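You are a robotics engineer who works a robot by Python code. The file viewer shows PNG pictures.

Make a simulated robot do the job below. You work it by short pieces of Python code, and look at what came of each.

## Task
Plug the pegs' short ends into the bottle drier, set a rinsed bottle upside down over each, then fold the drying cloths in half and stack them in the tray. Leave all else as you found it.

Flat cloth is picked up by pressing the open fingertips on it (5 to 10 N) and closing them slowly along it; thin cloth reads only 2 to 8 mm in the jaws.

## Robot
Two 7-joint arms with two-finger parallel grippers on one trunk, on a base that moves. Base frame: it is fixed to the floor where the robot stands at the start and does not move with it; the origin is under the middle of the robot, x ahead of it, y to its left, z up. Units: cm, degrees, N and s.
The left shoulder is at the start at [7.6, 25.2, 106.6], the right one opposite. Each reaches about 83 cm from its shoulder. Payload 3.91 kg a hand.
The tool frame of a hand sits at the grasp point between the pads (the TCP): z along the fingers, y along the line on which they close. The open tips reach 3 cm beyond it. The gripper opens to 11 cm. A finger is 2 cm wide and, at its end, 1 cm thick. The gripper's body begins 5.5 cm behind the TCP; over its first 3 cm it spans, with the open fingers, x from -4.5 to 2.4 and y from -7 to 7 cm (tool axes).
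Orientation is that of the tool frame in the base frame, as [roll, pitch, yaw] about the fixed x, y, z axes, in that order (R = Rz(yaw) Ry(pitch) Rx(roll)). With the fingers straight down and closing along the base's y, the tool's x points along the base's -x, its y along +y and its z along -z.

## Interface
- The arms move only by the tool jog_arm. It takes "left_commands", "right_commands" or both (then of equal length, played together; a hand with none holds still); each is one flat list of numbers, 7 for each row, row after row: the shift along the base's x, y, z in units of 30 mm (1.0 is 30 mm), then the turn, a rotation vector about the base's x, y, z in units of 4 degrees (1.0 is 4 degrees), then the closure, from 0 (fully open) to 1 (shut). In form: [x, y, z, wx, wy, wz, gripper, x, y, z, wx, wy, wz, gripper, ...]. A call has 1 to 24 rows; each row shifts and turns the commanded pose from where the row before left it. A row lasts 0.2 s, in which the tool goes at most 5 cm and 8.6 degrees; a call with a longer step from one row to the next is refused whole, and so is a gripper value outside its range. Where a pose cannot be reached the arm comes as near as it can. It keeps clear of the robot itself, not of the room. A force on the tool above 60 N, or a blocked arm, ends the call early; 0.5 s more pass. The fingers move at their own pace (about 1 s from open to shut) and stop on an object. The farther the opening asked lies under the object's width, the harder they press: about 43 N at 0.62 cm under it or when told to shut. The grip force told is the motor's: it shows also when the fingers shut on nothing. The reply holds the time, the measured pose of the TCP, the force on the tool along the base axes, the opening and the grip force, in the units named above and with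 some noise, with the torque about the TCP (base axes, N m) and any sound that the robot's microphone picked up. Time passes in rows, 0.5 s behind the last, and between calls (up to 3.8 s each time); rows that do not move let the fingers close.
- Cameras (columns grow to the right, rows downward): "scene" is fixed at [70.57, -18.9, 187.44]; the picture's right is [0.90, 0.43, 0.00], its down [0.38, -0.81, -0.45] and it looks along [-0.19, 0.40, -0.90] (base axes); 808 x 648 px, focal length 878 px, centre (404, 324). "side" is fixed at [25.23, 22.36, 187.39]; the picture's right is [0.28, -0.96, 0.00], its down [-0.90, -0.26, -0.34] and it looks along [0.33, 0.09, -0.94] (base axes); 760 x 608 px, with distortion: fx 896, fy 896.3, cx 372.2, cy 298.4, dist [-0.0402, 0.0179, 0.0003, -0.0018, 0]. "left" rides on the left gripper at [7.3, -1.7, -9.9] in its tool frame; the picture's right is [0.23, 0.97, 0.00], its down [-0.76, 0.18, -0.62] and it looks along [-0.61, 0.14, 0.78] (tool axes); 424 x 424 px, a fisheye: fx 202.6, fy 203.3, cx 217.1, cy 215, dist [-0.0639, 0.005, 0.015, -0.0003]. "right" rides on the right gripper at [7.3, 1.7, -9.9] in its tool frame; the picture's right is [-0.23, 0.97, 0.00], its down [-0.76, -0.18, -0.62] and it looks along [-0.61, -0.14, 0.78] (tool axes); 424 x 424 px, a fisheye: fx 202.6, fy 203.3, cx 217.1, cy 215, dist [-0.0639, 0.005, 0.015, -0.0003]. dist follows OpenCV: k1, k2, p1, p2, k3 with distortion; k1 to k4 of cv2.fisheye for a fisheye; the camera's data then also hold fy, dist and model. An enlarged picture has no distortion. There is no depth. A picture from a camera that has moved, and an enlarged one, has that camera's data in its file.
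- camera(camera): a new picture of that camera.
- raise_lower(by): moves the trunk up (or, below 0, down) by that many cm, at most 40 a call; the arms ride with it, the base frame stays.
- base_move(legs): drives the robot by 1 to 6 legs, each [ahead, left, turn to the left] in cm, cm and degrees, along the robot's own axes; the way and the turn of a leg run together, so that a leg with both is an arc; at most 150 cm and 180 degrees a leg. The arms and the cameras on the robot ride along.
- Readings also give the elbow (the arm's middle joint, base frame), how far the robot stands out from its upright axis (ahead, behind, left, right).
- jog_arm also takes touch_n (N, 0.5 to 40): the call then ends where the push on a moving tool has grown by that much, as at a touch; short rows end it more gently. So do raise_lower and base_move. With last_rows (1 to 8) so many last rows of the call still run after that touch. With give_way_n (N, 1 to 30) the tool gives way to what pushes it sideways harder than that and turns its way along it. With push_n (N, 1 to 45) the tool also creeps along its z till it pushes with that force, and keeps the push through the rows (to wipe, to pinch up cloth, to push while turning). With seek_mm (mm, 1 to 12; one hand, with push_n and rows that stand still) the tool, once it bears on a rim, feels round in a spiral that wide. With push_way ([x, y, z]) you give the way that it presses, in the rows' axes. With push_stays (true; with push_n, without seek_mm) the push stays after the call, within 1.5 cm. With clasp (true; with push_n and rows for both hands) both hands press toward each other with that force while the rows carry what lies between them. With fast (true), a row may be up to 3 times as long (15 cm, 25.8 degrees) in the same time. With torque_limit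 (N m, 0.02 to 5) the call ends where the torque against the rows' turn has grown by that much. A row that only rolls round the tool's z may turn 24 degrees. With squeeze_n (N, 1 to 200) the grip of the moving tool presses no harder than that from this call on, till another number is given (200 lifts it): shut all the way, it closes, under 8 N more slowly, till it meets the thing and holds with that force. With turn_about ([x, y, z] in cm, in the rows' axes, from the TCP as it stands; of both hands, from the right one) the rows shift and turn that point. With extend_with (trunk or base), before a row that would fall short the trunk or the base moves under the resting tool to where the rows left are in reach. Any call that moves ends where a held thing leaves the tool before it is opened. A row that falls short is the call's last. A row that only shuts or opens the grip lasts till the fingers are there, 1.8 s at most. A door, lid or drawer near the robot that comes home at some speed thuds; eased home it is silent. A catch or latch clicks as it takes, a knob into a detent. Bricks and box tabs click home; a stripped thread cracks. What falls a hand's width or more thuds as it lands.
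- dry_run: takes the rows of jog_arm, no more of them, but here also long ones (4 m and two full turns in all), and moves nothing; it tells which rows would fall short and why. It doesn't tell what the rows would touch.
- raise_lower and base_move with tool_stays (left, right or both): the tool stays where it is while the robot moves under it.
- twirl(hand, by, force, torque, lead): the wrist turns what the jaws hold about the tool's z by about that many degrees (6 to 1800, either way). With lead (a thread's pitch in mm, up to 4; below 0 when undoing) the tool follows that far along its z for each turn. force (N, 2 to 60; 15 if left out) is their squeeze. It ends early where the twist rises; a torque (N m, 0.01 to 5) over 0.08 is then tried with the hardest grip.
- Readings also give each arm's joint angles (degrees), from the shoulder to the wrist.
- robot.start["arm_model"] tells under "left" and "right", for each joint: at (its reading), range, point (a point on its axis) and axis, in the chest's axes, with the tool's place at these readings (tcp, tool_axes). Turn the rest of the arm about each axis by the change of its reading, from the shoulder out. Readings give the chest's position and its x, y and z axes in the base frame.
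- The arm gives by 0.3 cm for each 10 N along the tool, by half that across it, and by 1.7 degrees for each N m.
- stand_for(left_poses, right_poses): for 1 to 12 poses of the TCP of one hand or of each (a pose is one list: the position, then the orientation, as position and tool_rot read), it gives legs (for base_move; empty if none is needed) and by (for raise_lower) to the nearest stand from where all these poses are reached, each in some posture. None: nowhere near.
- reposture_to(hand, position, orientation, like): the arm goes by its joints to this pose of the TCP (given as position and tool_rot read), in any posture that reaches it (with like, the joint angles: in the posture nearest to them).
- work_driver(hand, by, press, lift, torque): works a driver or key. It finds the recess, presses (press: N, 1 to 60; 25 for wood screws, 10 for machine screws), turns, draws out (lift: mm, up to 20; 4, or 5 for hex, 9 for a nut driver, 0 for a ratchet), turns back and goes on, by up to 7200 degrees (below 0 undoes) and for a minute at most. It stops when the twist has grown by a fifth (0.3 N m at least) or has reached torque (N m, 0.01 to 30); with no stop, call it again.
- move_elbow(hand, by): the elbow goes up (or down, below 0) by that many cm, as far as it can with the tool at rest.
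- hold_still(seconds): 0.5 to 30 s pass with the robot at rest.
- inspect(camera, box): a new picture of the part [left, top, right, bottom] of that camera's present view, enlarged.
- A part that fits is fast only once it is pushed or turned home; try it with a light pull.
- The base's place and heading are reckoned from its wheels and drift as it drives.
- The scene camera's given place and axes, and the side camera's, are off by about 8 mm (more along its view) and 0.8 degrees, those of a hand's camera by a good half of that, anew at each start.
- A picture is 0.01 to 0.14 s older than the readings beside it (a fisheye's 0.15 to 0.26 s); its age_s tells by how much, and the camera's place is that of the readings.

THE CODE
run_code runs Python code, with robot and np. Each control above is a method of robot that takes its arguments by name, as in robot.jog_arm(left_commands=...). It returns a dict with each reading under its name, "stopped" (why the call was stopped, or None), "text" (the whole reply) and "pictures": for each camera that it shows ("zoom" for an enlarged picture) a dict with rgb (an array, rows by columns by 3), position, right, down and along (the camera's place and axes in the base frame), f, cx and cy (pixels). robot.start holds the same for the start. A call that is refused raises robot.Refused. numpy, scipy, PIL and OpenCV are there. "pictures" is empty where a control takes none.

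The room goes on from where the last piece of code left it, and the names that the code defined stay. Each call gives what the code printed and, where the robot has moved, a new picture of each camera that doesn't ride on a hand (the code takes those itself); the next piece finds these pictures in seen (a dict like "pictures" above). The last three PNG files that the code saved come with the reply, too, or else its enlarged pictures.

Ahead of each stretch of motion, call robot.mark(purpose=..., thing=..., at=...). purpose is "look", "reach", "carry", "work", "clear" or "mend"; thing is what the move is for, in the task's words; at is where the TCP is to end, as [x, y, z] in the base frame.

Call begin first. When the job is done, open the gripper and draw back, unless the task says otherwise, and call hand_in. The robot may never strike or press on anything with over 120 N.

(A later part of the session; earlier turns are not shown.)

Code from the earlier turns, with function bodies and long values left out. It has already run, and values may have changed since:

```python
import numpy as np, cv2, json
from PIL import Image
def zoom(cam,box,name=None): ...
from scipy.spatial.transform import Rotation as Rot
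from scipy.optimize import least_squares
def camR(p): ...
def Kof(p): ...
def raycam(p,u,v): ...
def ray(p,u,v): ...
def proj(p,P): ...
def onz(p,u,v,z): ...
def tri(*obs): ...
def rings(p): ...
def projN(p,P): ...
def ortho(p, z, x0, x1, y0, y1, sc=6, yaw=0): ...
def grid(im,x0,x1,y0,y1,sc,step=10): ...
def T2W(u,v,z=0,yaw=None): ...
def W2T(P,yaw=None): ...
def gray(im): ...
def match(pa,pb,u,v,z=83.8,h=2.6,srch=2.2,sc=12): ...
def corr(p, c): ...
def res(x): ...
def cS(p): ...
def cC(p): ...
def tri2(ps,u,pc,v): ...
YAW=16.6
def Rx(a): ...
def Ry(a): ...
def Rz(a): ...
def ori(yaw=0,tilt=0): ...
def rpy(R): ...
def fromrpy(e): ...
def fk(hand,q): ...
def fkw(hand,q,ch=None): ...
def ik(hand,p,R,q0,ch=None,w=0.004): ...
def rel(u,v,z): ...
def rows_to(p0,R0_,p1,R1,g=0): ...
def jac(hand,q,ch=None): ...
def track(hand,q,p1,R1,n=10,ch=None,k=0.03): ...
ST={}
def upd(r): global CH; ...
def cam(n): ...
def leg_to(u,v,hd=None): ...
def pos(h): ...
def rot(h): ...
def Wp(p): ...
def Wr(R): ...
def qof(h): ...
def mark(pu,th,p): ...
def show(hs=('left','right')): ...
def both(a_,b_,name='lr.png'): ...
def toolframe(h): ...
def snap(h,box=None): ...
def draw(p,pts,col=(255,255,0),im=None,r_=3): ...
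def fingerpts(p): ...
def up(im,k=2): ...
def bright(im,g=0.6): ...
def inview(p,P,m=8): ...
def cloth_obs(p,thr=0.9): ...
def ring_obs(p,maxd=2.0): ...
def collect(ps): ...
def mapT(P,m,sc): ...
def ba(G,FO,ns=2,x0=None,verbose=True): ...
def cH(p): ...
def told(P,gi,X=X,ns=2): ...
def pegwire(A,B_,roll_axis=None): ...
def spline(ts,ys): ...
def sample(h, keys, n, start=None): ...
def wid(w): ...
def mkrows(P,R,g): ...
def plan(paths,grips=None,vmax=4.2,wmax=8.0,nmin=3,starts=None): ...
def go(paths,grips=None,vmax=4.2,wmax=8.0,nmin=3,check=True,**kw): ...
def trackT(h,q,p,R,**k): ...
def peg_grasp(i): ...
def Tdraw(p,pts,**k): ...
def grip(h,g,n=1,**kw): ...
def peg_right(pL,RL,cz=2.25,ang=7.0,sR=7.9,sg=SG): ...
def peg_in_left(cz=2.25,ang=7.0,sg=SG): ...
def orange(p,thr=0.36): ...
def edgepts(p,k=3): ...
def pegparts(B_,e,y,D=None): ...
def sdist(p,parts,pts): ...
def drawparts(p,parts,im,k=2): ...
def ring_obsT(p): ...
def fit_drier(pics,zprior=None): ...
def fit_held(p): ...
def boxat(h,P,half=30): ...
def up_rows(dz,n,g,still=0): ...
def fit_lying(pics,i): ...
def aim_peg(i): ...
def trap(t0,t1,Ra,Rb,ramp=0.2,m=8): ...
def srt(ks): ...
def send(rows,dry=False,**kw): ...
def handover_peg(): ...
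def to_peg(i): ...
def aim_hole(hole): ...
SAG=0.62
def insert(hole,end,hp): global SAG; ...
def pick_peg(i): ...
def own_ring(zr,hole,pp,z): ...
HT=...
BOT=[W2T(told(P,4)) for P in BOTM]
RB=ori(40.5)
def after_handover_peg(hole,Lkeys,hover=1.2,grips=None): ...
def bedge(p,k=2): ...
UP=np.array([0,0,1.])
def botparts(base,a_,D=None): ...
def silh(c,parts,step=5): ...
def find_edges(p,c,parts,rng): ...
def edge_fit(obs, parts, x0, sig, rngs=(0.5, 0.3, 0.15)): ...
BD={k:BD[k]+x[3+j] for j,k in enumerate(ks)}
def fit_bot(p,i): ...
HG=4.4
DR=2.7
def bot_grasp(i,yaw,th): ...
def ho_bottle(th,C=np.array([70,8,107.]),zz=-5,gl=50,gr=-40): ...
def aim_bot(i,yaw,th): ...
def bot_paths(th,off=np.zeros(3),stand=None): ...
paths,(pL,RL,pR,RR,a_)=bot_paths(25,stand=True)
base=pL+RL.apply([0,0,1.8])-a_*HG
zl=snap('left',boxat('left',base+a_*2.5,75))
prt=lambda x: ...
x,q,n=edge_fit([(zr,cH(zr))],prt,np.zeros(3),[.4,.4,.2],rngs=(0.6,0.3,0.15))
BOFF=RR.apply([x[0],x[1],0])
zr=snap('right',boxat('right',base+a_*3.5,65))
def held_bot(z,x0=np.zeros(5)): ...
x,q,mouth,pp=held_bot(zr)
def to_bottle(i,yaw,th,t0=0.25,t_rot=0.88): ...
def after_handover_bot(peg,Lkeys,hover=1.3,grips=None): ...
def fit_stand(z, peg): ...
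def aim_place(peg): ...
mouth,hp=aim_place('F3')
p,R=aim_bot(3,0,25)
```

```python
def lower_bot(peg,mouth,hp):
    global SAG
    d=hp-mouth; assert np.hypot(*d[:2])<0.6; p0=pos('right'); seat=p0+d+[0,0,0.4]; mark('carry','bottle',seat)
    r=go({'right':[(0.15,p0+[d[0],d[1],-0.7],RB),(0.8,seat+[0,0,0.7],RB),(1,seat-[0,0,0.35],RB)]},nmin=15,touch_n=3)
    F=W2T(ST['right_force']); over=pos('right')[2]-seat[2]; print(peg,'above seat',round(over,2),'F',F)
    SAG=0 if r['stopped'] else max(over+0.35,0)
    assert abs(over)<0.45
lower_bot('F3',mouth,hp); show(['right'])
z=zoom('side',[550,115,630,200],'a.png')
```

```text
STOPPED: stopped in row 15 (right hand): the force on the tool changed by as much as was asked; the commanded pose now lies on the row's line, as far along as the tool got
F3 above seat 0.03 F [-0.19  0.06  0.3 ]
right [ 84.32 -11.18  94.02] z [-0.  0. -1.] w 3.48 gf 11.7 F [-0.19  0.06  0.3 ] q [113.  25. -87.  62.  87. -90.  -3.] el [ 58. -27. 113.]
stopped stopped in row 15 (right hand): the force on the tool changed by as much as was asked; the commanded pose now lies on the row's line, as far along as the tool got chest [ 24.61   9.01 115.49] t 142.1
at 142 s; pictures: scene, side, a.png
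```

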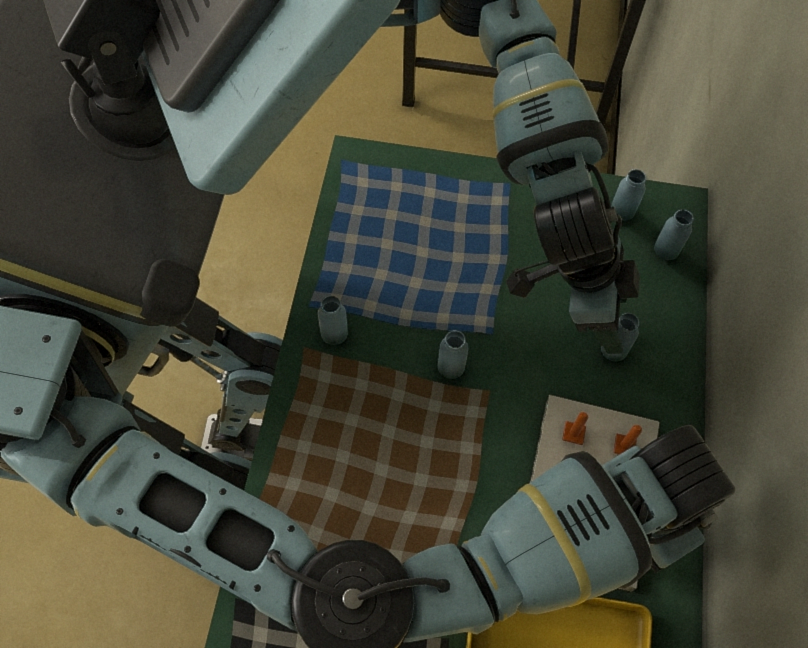

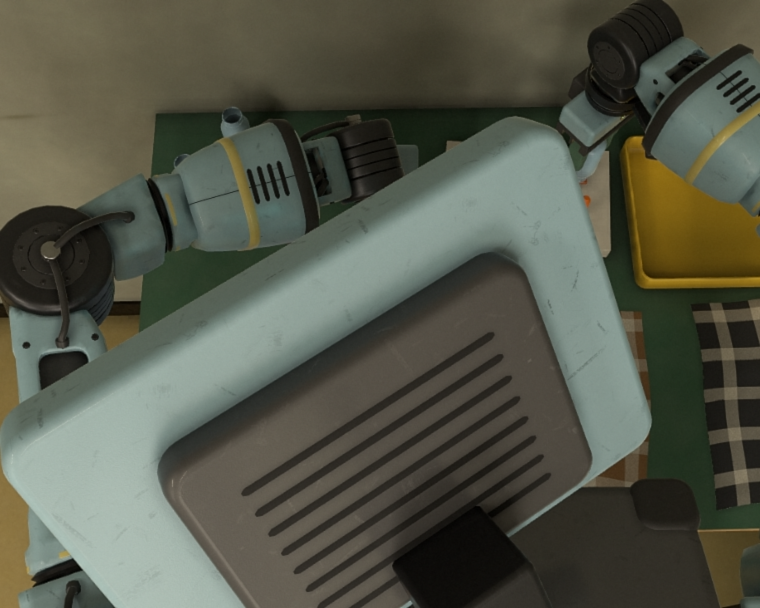

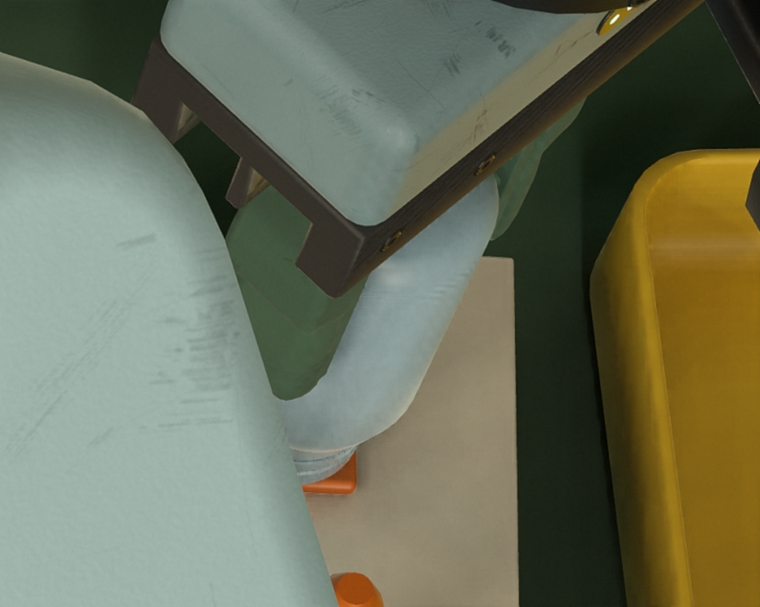

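```python
def pick_bot(i,yaw,th):
    p,R=aim_bot(i,yaw,th); mark('reach','bottle',p); pr=pos('right')
    go({'left':[(1,p,R)],'right':[(0.5,pr+[0,0,SAG],None),(1,pr+[0,0,4.2+SAG],None)]},{'right':[(0,wid(5.6))]},nmin=8)
    grip('left',1,squeeze_n=14); show(['left']); assert 3.2<ST['left_width']<3.9
def handover_bot(th):
    paths,(pL,RL,pR,RR,a_)=bot_paths(th,BOFF); mark('carry','bottle',pL)
    r=go(paths,wmax=8.4); assert not r['stopped']
    print('err',pos('left')-pL,pos('right')-pR,'F',ST['right_force'],'elbows',ST['left_elbow'][2],ST['right_elbow'][2])
    assert np.linalg.norm(pos('left')-pL)<0.4 and np.linalg.norm(pos('right')-pR)<0.4
    grip('right',1,squeeze_n=14); assert 3.2<ST['right_width']<3.9, ST['right_width']
    print('F',ST['left_force'],ST['right_force']); mark('clear','bottle',pL); grip('left',wid(6.2))
pick_bot(3,0,25); handover_bot(25)
after_handover_bot('N3',to_bottle(0,0,25,t0=0.18)); show()
mouth,hp=aim_place('N3'); p,R=aim_bot(0,0,25)
```

```text
bottle 3 [0.02 0.   0.02] 0.92 136
left [82.97 15.82 88.5 ] z [ 0.42 -0.   -0.91] w 3.46 gf 12.3 F [ 0.11 -0.34  1.7 ] q [ 116.   16. -106.   80.   68.  -64.   72.] el [ 59.  41. 114.]
stopped None chest [ 24.59   9.01 115.5 ] t 146.2
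err [ 0.06  0.02 -0.08] [0.09 0.08 0.01] F [-0.9, -0.2, 0.1] elbows 110.21 100.0
F [-1.8, -1.1, 2.1] [1.2, 1.0, 0.1]
left [80.72 37.99 92.03] z [ 0.43 -0.   -0.9 ] w 6.16 gf 0.1 F [ 0.13 -0.25 -0.1 ] q [108.  51. -89.  98.  65. -69.  51.] el [ 49.  58. 112.]
right [ 78.08 -10.51 101.2 ] z [ 0.  0. -1.] w 3.48 gf 12.4 F [ 0.48 -0.14  0.3 ] q [119.  33. -85.  82.  92. -97.   9.] el [ 56. -32. 116.]
stopped None chest [ 24.61   9.   115.54] t 158.5
held [-0.06 -0.05  0.05 -0.03  0.22] 0.85 mouth [ 78.14 -10.51  92.63] peg [ 78.12 -10.5   84.94] [0.01 0.02 0.04] 0.91 259
bottle 0 [ 0.21  0.24 -0.05] 0.9 135
at 159 s; pictures: scene, side, a.png, b.png
```

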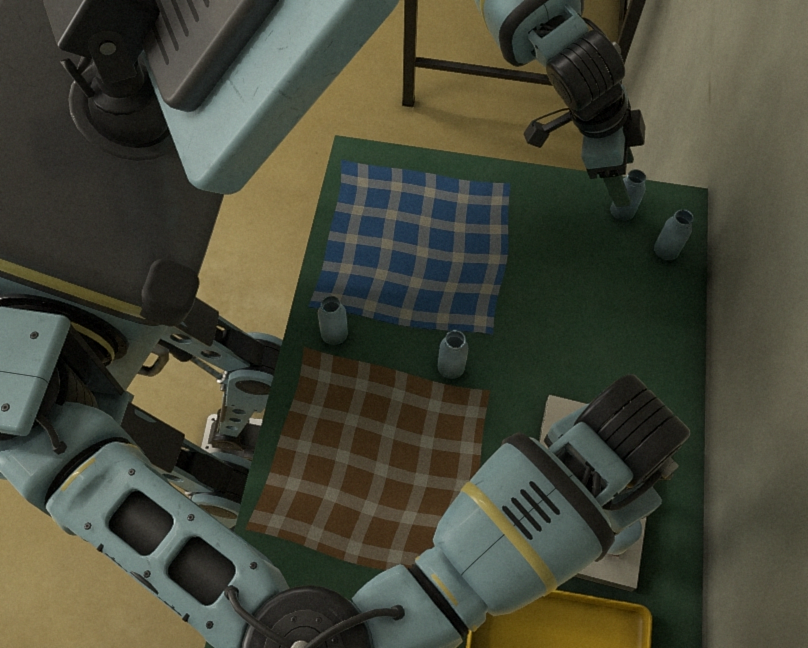

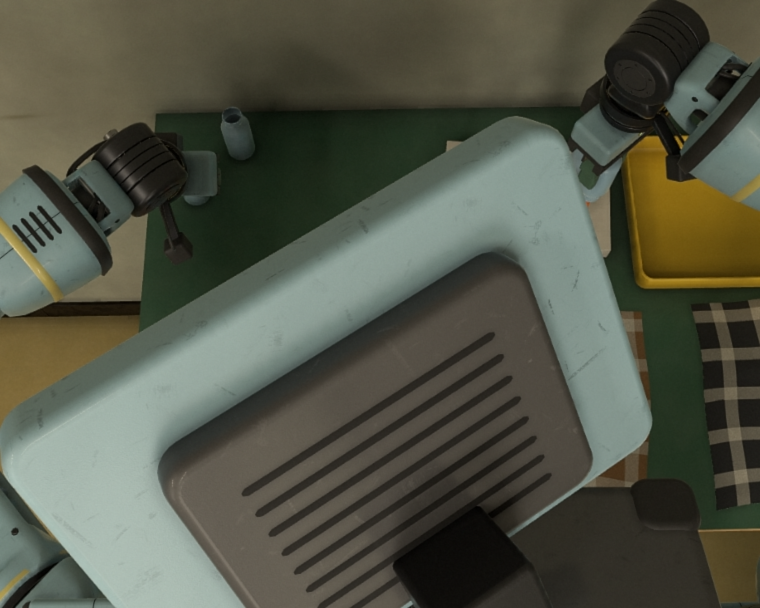

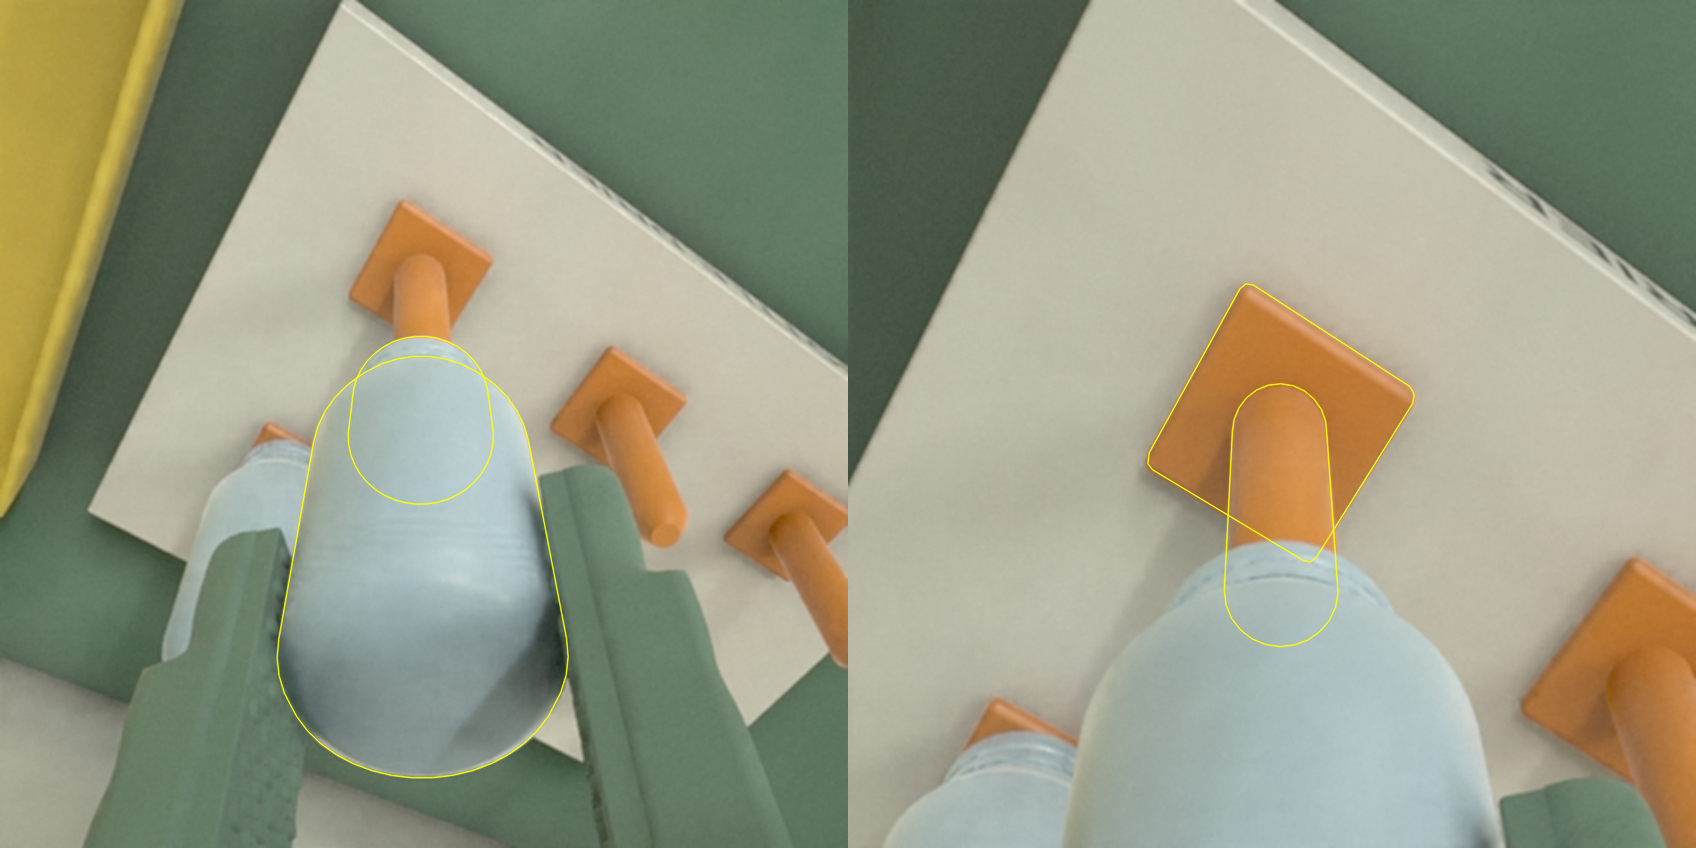

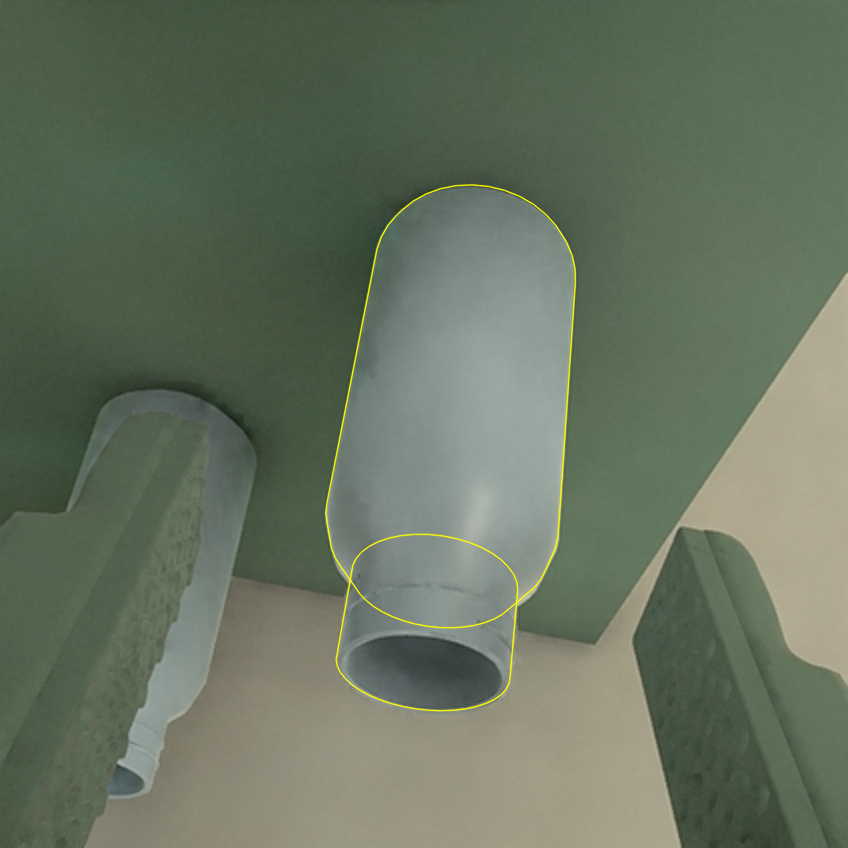

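```python
lower_bot('N3',mouth,hp)
pick_bot(0,0,25); handover_bot(25)
BOT[1]=BOT[1]+[0.2,0.15,0]
after_handover_bot('F2',to_bottle(1,0,25,t0=0.18)); show()
mouth,hp=aim_place('F2'); p,R=aim_bot(1,0,25)
```

```text
STOPPED: stopped in row 15 (right hand): the force on the tool changed by as much as was asked; the commanded pose now lies on the row's line, as far along as the tool got
N3 above seat 0.07 F [0.11 0.38 0.3 ]
bottle 0 [-0.09 -0.06  0.02] 0.89 138
left [82.56 38.13 88.46] z [ 0.42 -0.01 -0.91] w 3.54 gf 11.7 F [ 0.19 -0.06 -0.2 ] q [105.  48. -90.  91.  64. -65.  48.] el [ 50.  57. 110.]
stopped None chest [ 24.61   8.99 115.63] t 166.8
err [ 0.02 -0.01 -0.01] [0.05 0.04 0.04] F [-0.9, 0.1, 0.0] elbows 108.9 100.91
F [-2.4, -0.7, 2.5] [1.3, 0.5, -0.5]
left [87.3  32.58 92.07] z [ 0.42  0.   -0.91] w 6.24 gf 0.0 F [ 0.37  0.2  -0.1 ] q [109.  35. -89.  78.  67. -69.  47.] el [ 55.  51. 112.]
right [ 85.04  -4.74 101.29] z [-0.  0. -1.] w 3.54 gf 11.3 F [-0.07  0.12  0.2 ] q [122.  15. -91.  54.  95. -94.  -2.] el [ 59. -22. 118.]
stopped None chest [ 24.59   8.98 115.66] t 179.2
held [-0.   -0.02  0.14  0.01 -0.29] 0.86 mouth [85.08 -4.72 92.62] peg [84.99 -4.86 85.03] [-0.03 -0.05  0.03] 0.86 260
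bottle 1 [ 0.24  0.07 -0.03] 0.92 134
at 179 s; pictures: scene, side, a.png, b.png
```

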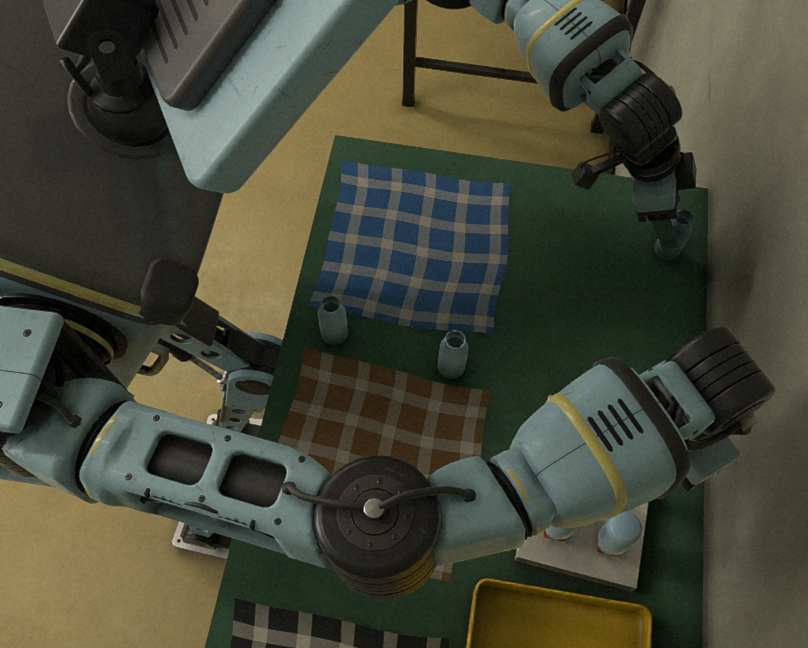

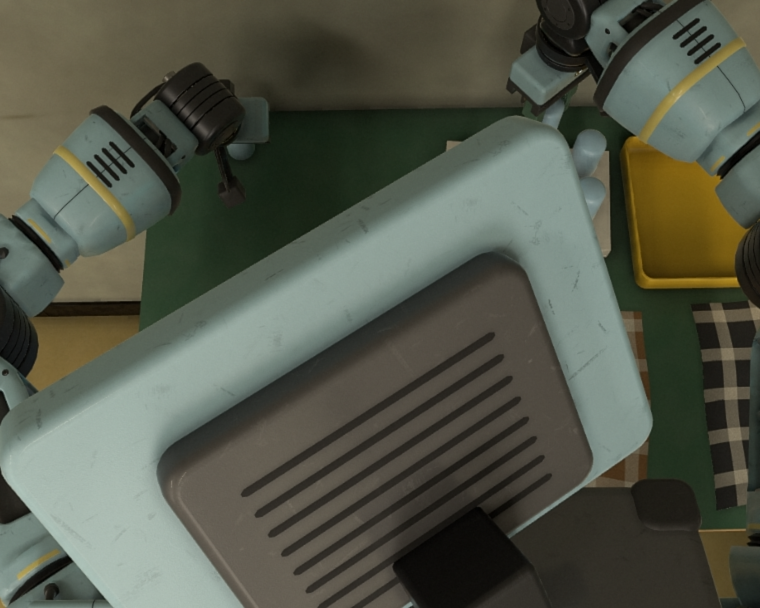

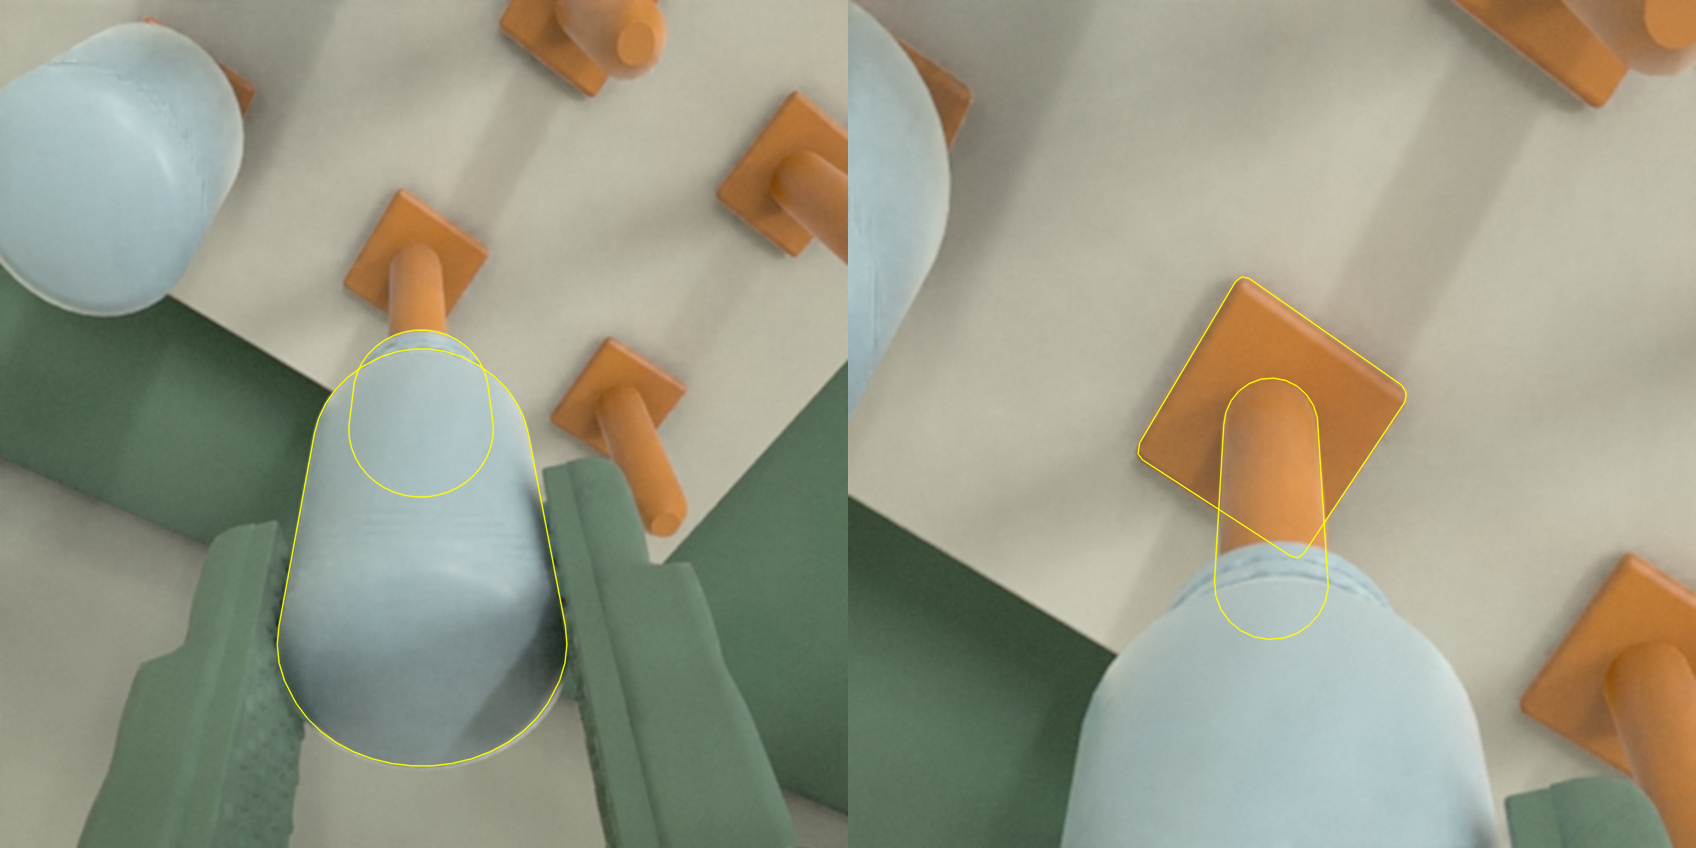

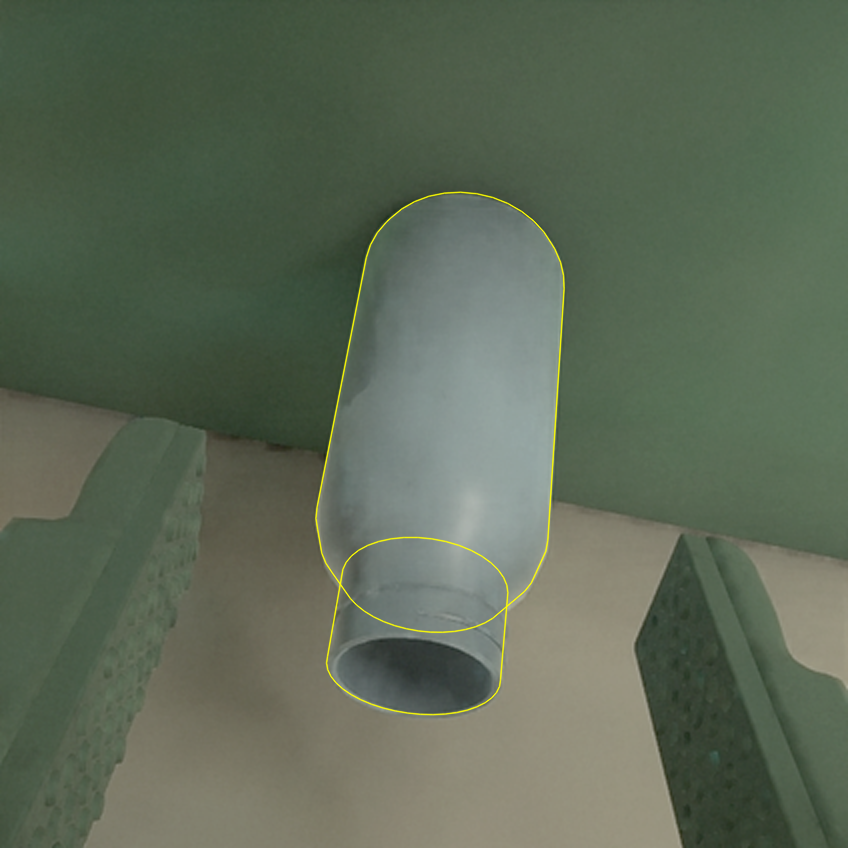

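```python
lower_bot('F2',mouth,hp)
pick_bot(1,0,25); handover_bot(25)
after_handover_bot('N2',to_bottle(4,-10,25,t0=0.18)); show()
mouth,hp=aim_place('N2'); p,R=aim_bot(4,-10,25)
```

```text
STOPPED: stopped in row 15 (right hand): the force on the tool changed by as much as was asked; the commanded pose now lies on the row's line, as far along as the tool got
F2 above seat -0.04 F [-0.01  0.32  0.5 ]
bottle 1 [-0.03  0.03  0.07] 0.9 137
left [89.2  32.62 88.48] z [ 0.42  0.   -0.91] w 3.51 gf 11.2 F [ 0.13 -0.25  0.  ] q [106.  32. -89.  70.  66. -64.  44.] el [ 56.  49. 110.]
stopped None chest [ 24.58   8.98 115.67] t 187.4
err [ 0.    0.01 -0.06] [ 0.02 -0.02 -0.06] F [-0.5, -0.2, -0.1] elbows 106.81 101.19
F [-2.3, -0.3, 2.5] [1.9, 0.5, -0.1]
left [60.31 10.06 92.09] z [ 0.42 -0.07 -0.91] w 6.21 gf 0.0 F [0.47 0.17 0.  ] q [ 117.   16. -101.  125.   60.  -85.  102.] el [ 59.  41. 115.]
right [ 78.75  -4.29 101.17] z [-0. -0. -1.] w 3.51 gf 12.1 F [-0.04  0.22  0.4 ] q [122.  24. -91.  77.  96. -93.  13.] el [ 58. -27. 118.]
stopped None chest [ 24.61   9.01 115.6 ] t 200.0
held [-0.13  0.01  0.16 -0.02  0.81] 0.89 mouth [78.74 -4.28 92.48] peg [78.69 -4.32 85.  ] [ 0.01 -0.    0.03] 0.88 254
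bottle 4 [ 0.05 -0.01 -0.05] 0.94 138
at 200 s; pictures: scene, side, a.png, b.png
```

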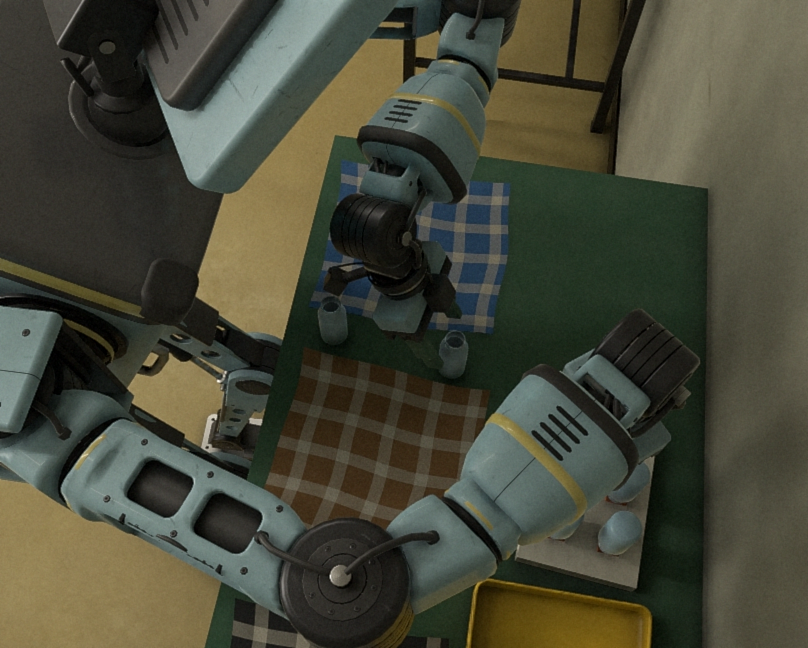

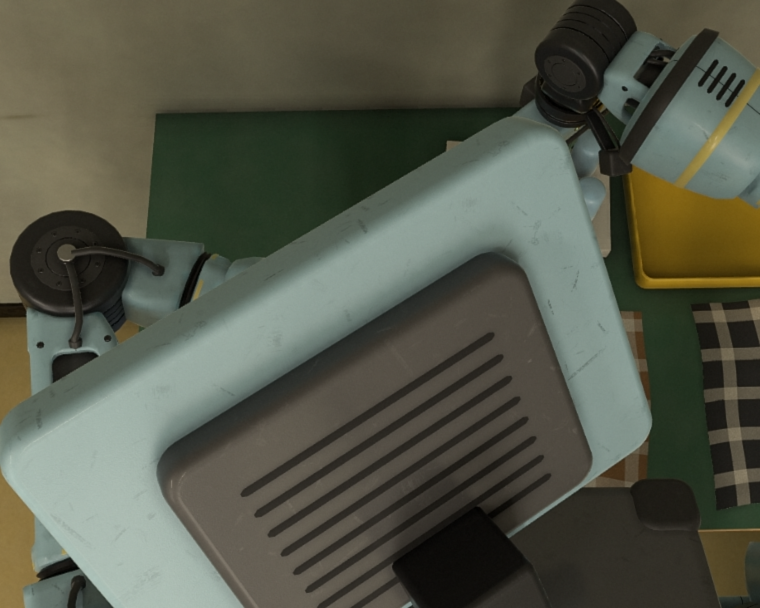

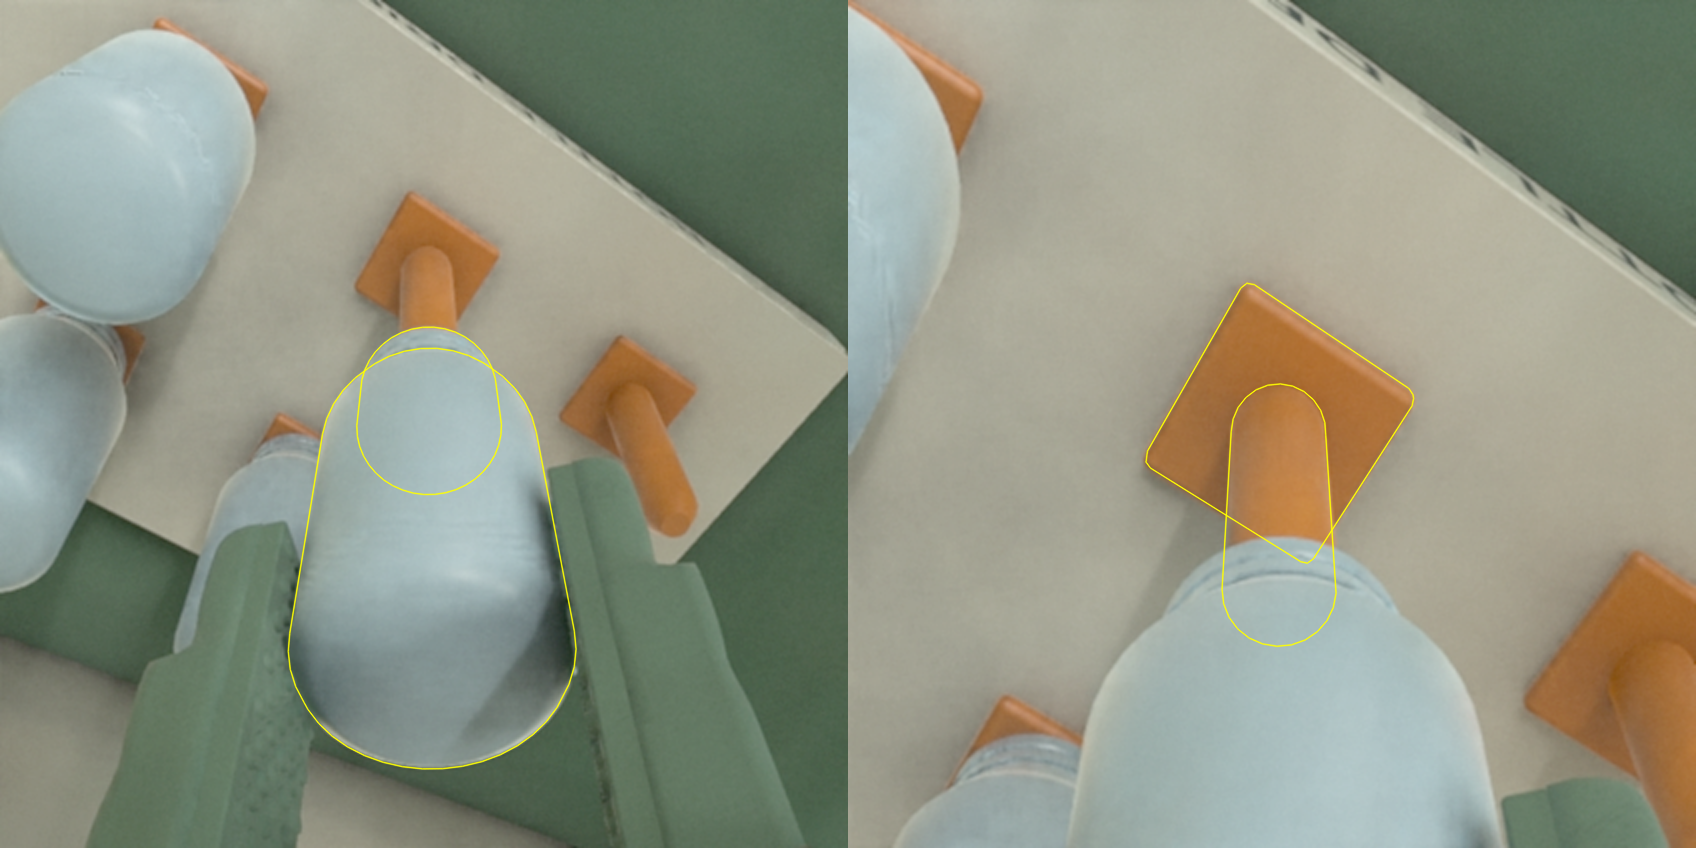

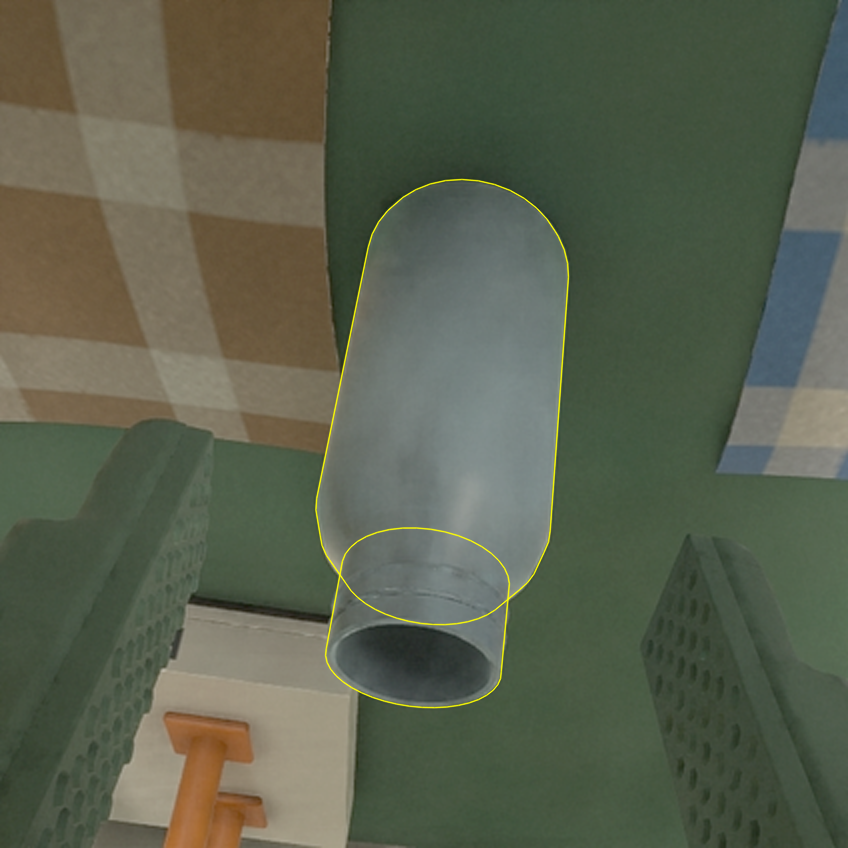

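```python
from scipy.spatial import cKDTree
def boxpts(x0,x1,y0,y1,z0,z1,st=1.0):
    g=[np.linspace(a_,b_,max(2,int((b_-a_)/st)+1)) for a_,b_ in((x0,x1),(y0,y1),(z0,z1))]; return np.stack(np.meshgrid(*g),-1).reshape(-1,3)
def handcloud(h,w,fingers=True):
    cy=-1.7 if h=='left' else 1.7
    P=[boxpts(-2.4,2.4,-7,7,-10,-5.5),boxpts(-4.5,-2.4,-2,2,-11,-5.5),boxpts(-4.5,4.5,-4.5,4.5,-24,-10,1.5),boxpts(6,10,cy-2,cy+2,-13,-8.5)]
    if fingers: P+=[boxpts(-1,1,w/2,w/2+1.4,-5.5,3,0.5),boxpts(-1,1,-w/2-1.4,-w/2,-5.5,3,0.5)]
    return np.vstack(P)
def clearance(o,wl,wr,extraL=None):
    cl=handcloud('left',wl); cr=handcloud('right',wr)
    if extraL is not None: cl=np.vstack([cl,extraL])
    return np.array([cKDTree(o['left'][0][i]+o['left'][1][i].apply(cl)).query(o['right'][0][i]+o['right'][1][i].apply(cr))[0].min() for i in range(len(o['left'][0]))])
def bot_in_left(th):
    a2=np.array([-np.sin(np.radians(th)),0,-np.cos(np.radians(th))]); return np.vstack(botparts(np.array([0,0,1.8])-a2*HG,a2))
lower_bot('N2',mouth,hp)
pick_bot(4,-10,25)
paths,_=bot_paths(25,BOFF); print(clearance(plan(paths,wmax=8.4),3.5,5.6,bot_in_left(25)).round(1))
```

```text
STOPPED: stopped in row 15 (right hand): the force on the tool changed by as much as was asked; the commanded pose now lies on the row's line, as far along as the tool got
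N2 above seat 0.1 F [0.03 0.1  0.3 ]
bottle 4 [-0.07 -0.07 -0.01] 0.96 138
left [61.98  9.62 88.4 ] z [ 0.42 -0.07 -0.91] w 3.46 gf 12.9 F [0.22 0.04 0.1 ] q [ 113.   16. -104.  120.   55.  -82.   99.] el [ 59.  41. 112.]
stopped None chest [ 24.62   9.   115.59] t 208.2
[13.5 13.4 13.3 13.1 12.9 12.8 12.4 12.  11.8 10.4  8.9  7.4  6.3  5.2  4.2  3.2  2.8  2.5  2.1  1.4  0.7  0.6  0.6  0.7]
at 208 s; pictures: scene, side, b.png
```

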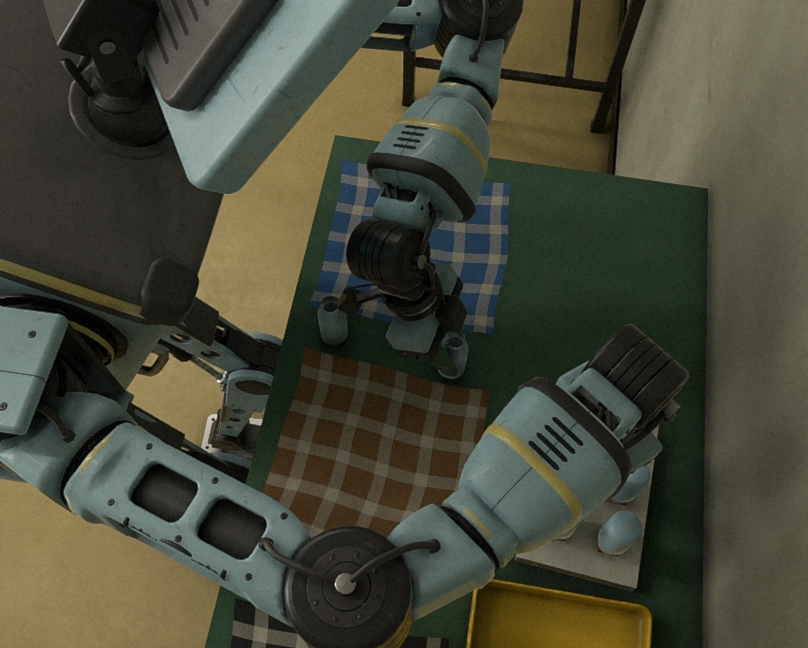

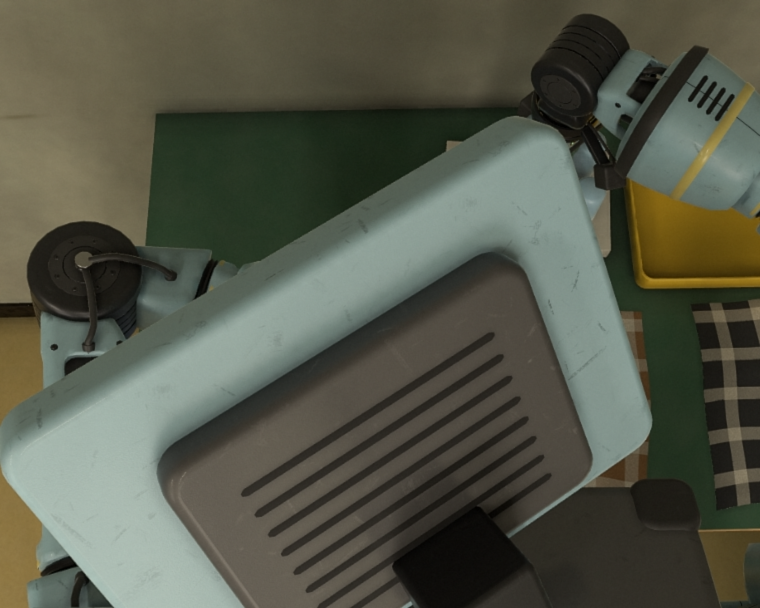

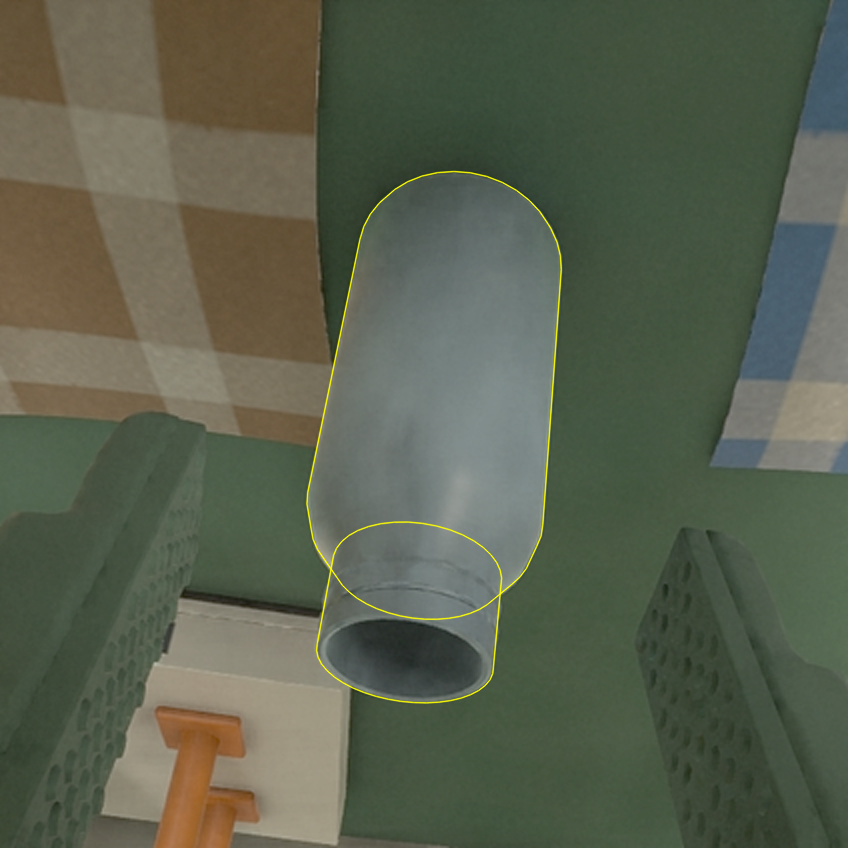

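```python
handover_bot(25)
after_handover_bot('F1',to_bottle(5,0,0,t0=0.18)); show()
mouth,hp=aim_place('F1'); p,R=aim_bot(5,0,0)
```

```text
err [-0.02  0.    0.04] [0.02 0.07 0.06] F [-0.7, 0.2, -0.1] elbows 105.5 101.41
F [-0.4, -0.2, 1.3] [-0.1, 0.7, -0.3]
left [46.82 11.57 92.68] z [ 0. -0. -1.] w 6.16 gf 0.1 F [ 0.33  0.42 -0.2 ] q [114.  14. -95. 134.  85. -88. 119.] el [ 59.  40. 113.]
right [ 85.68   1.3  101.31] z [ 0.  0. -1.] w 3.48 gf 12.3 F [0.5  0.27 0.3 ] q [124.   4. -96.  42.  99. -92.  -2.] el [ 60. -15. 119.]
stopped None chest [ 24.65   8.99 115.5 ] t 220.4
held [-0.1  -0.03  0.09  0.37 -0.53] 0.87 mouth [85.88  1.36 92.7 ] peg [85.6   1.37 84.97] [-0.11  0.07  0.03] 0.85 280
bottle 5 [-0.24 -0.05 -0.36] 0.97 106
at 220 s; pictures: scene, side, a.png, b.png
```

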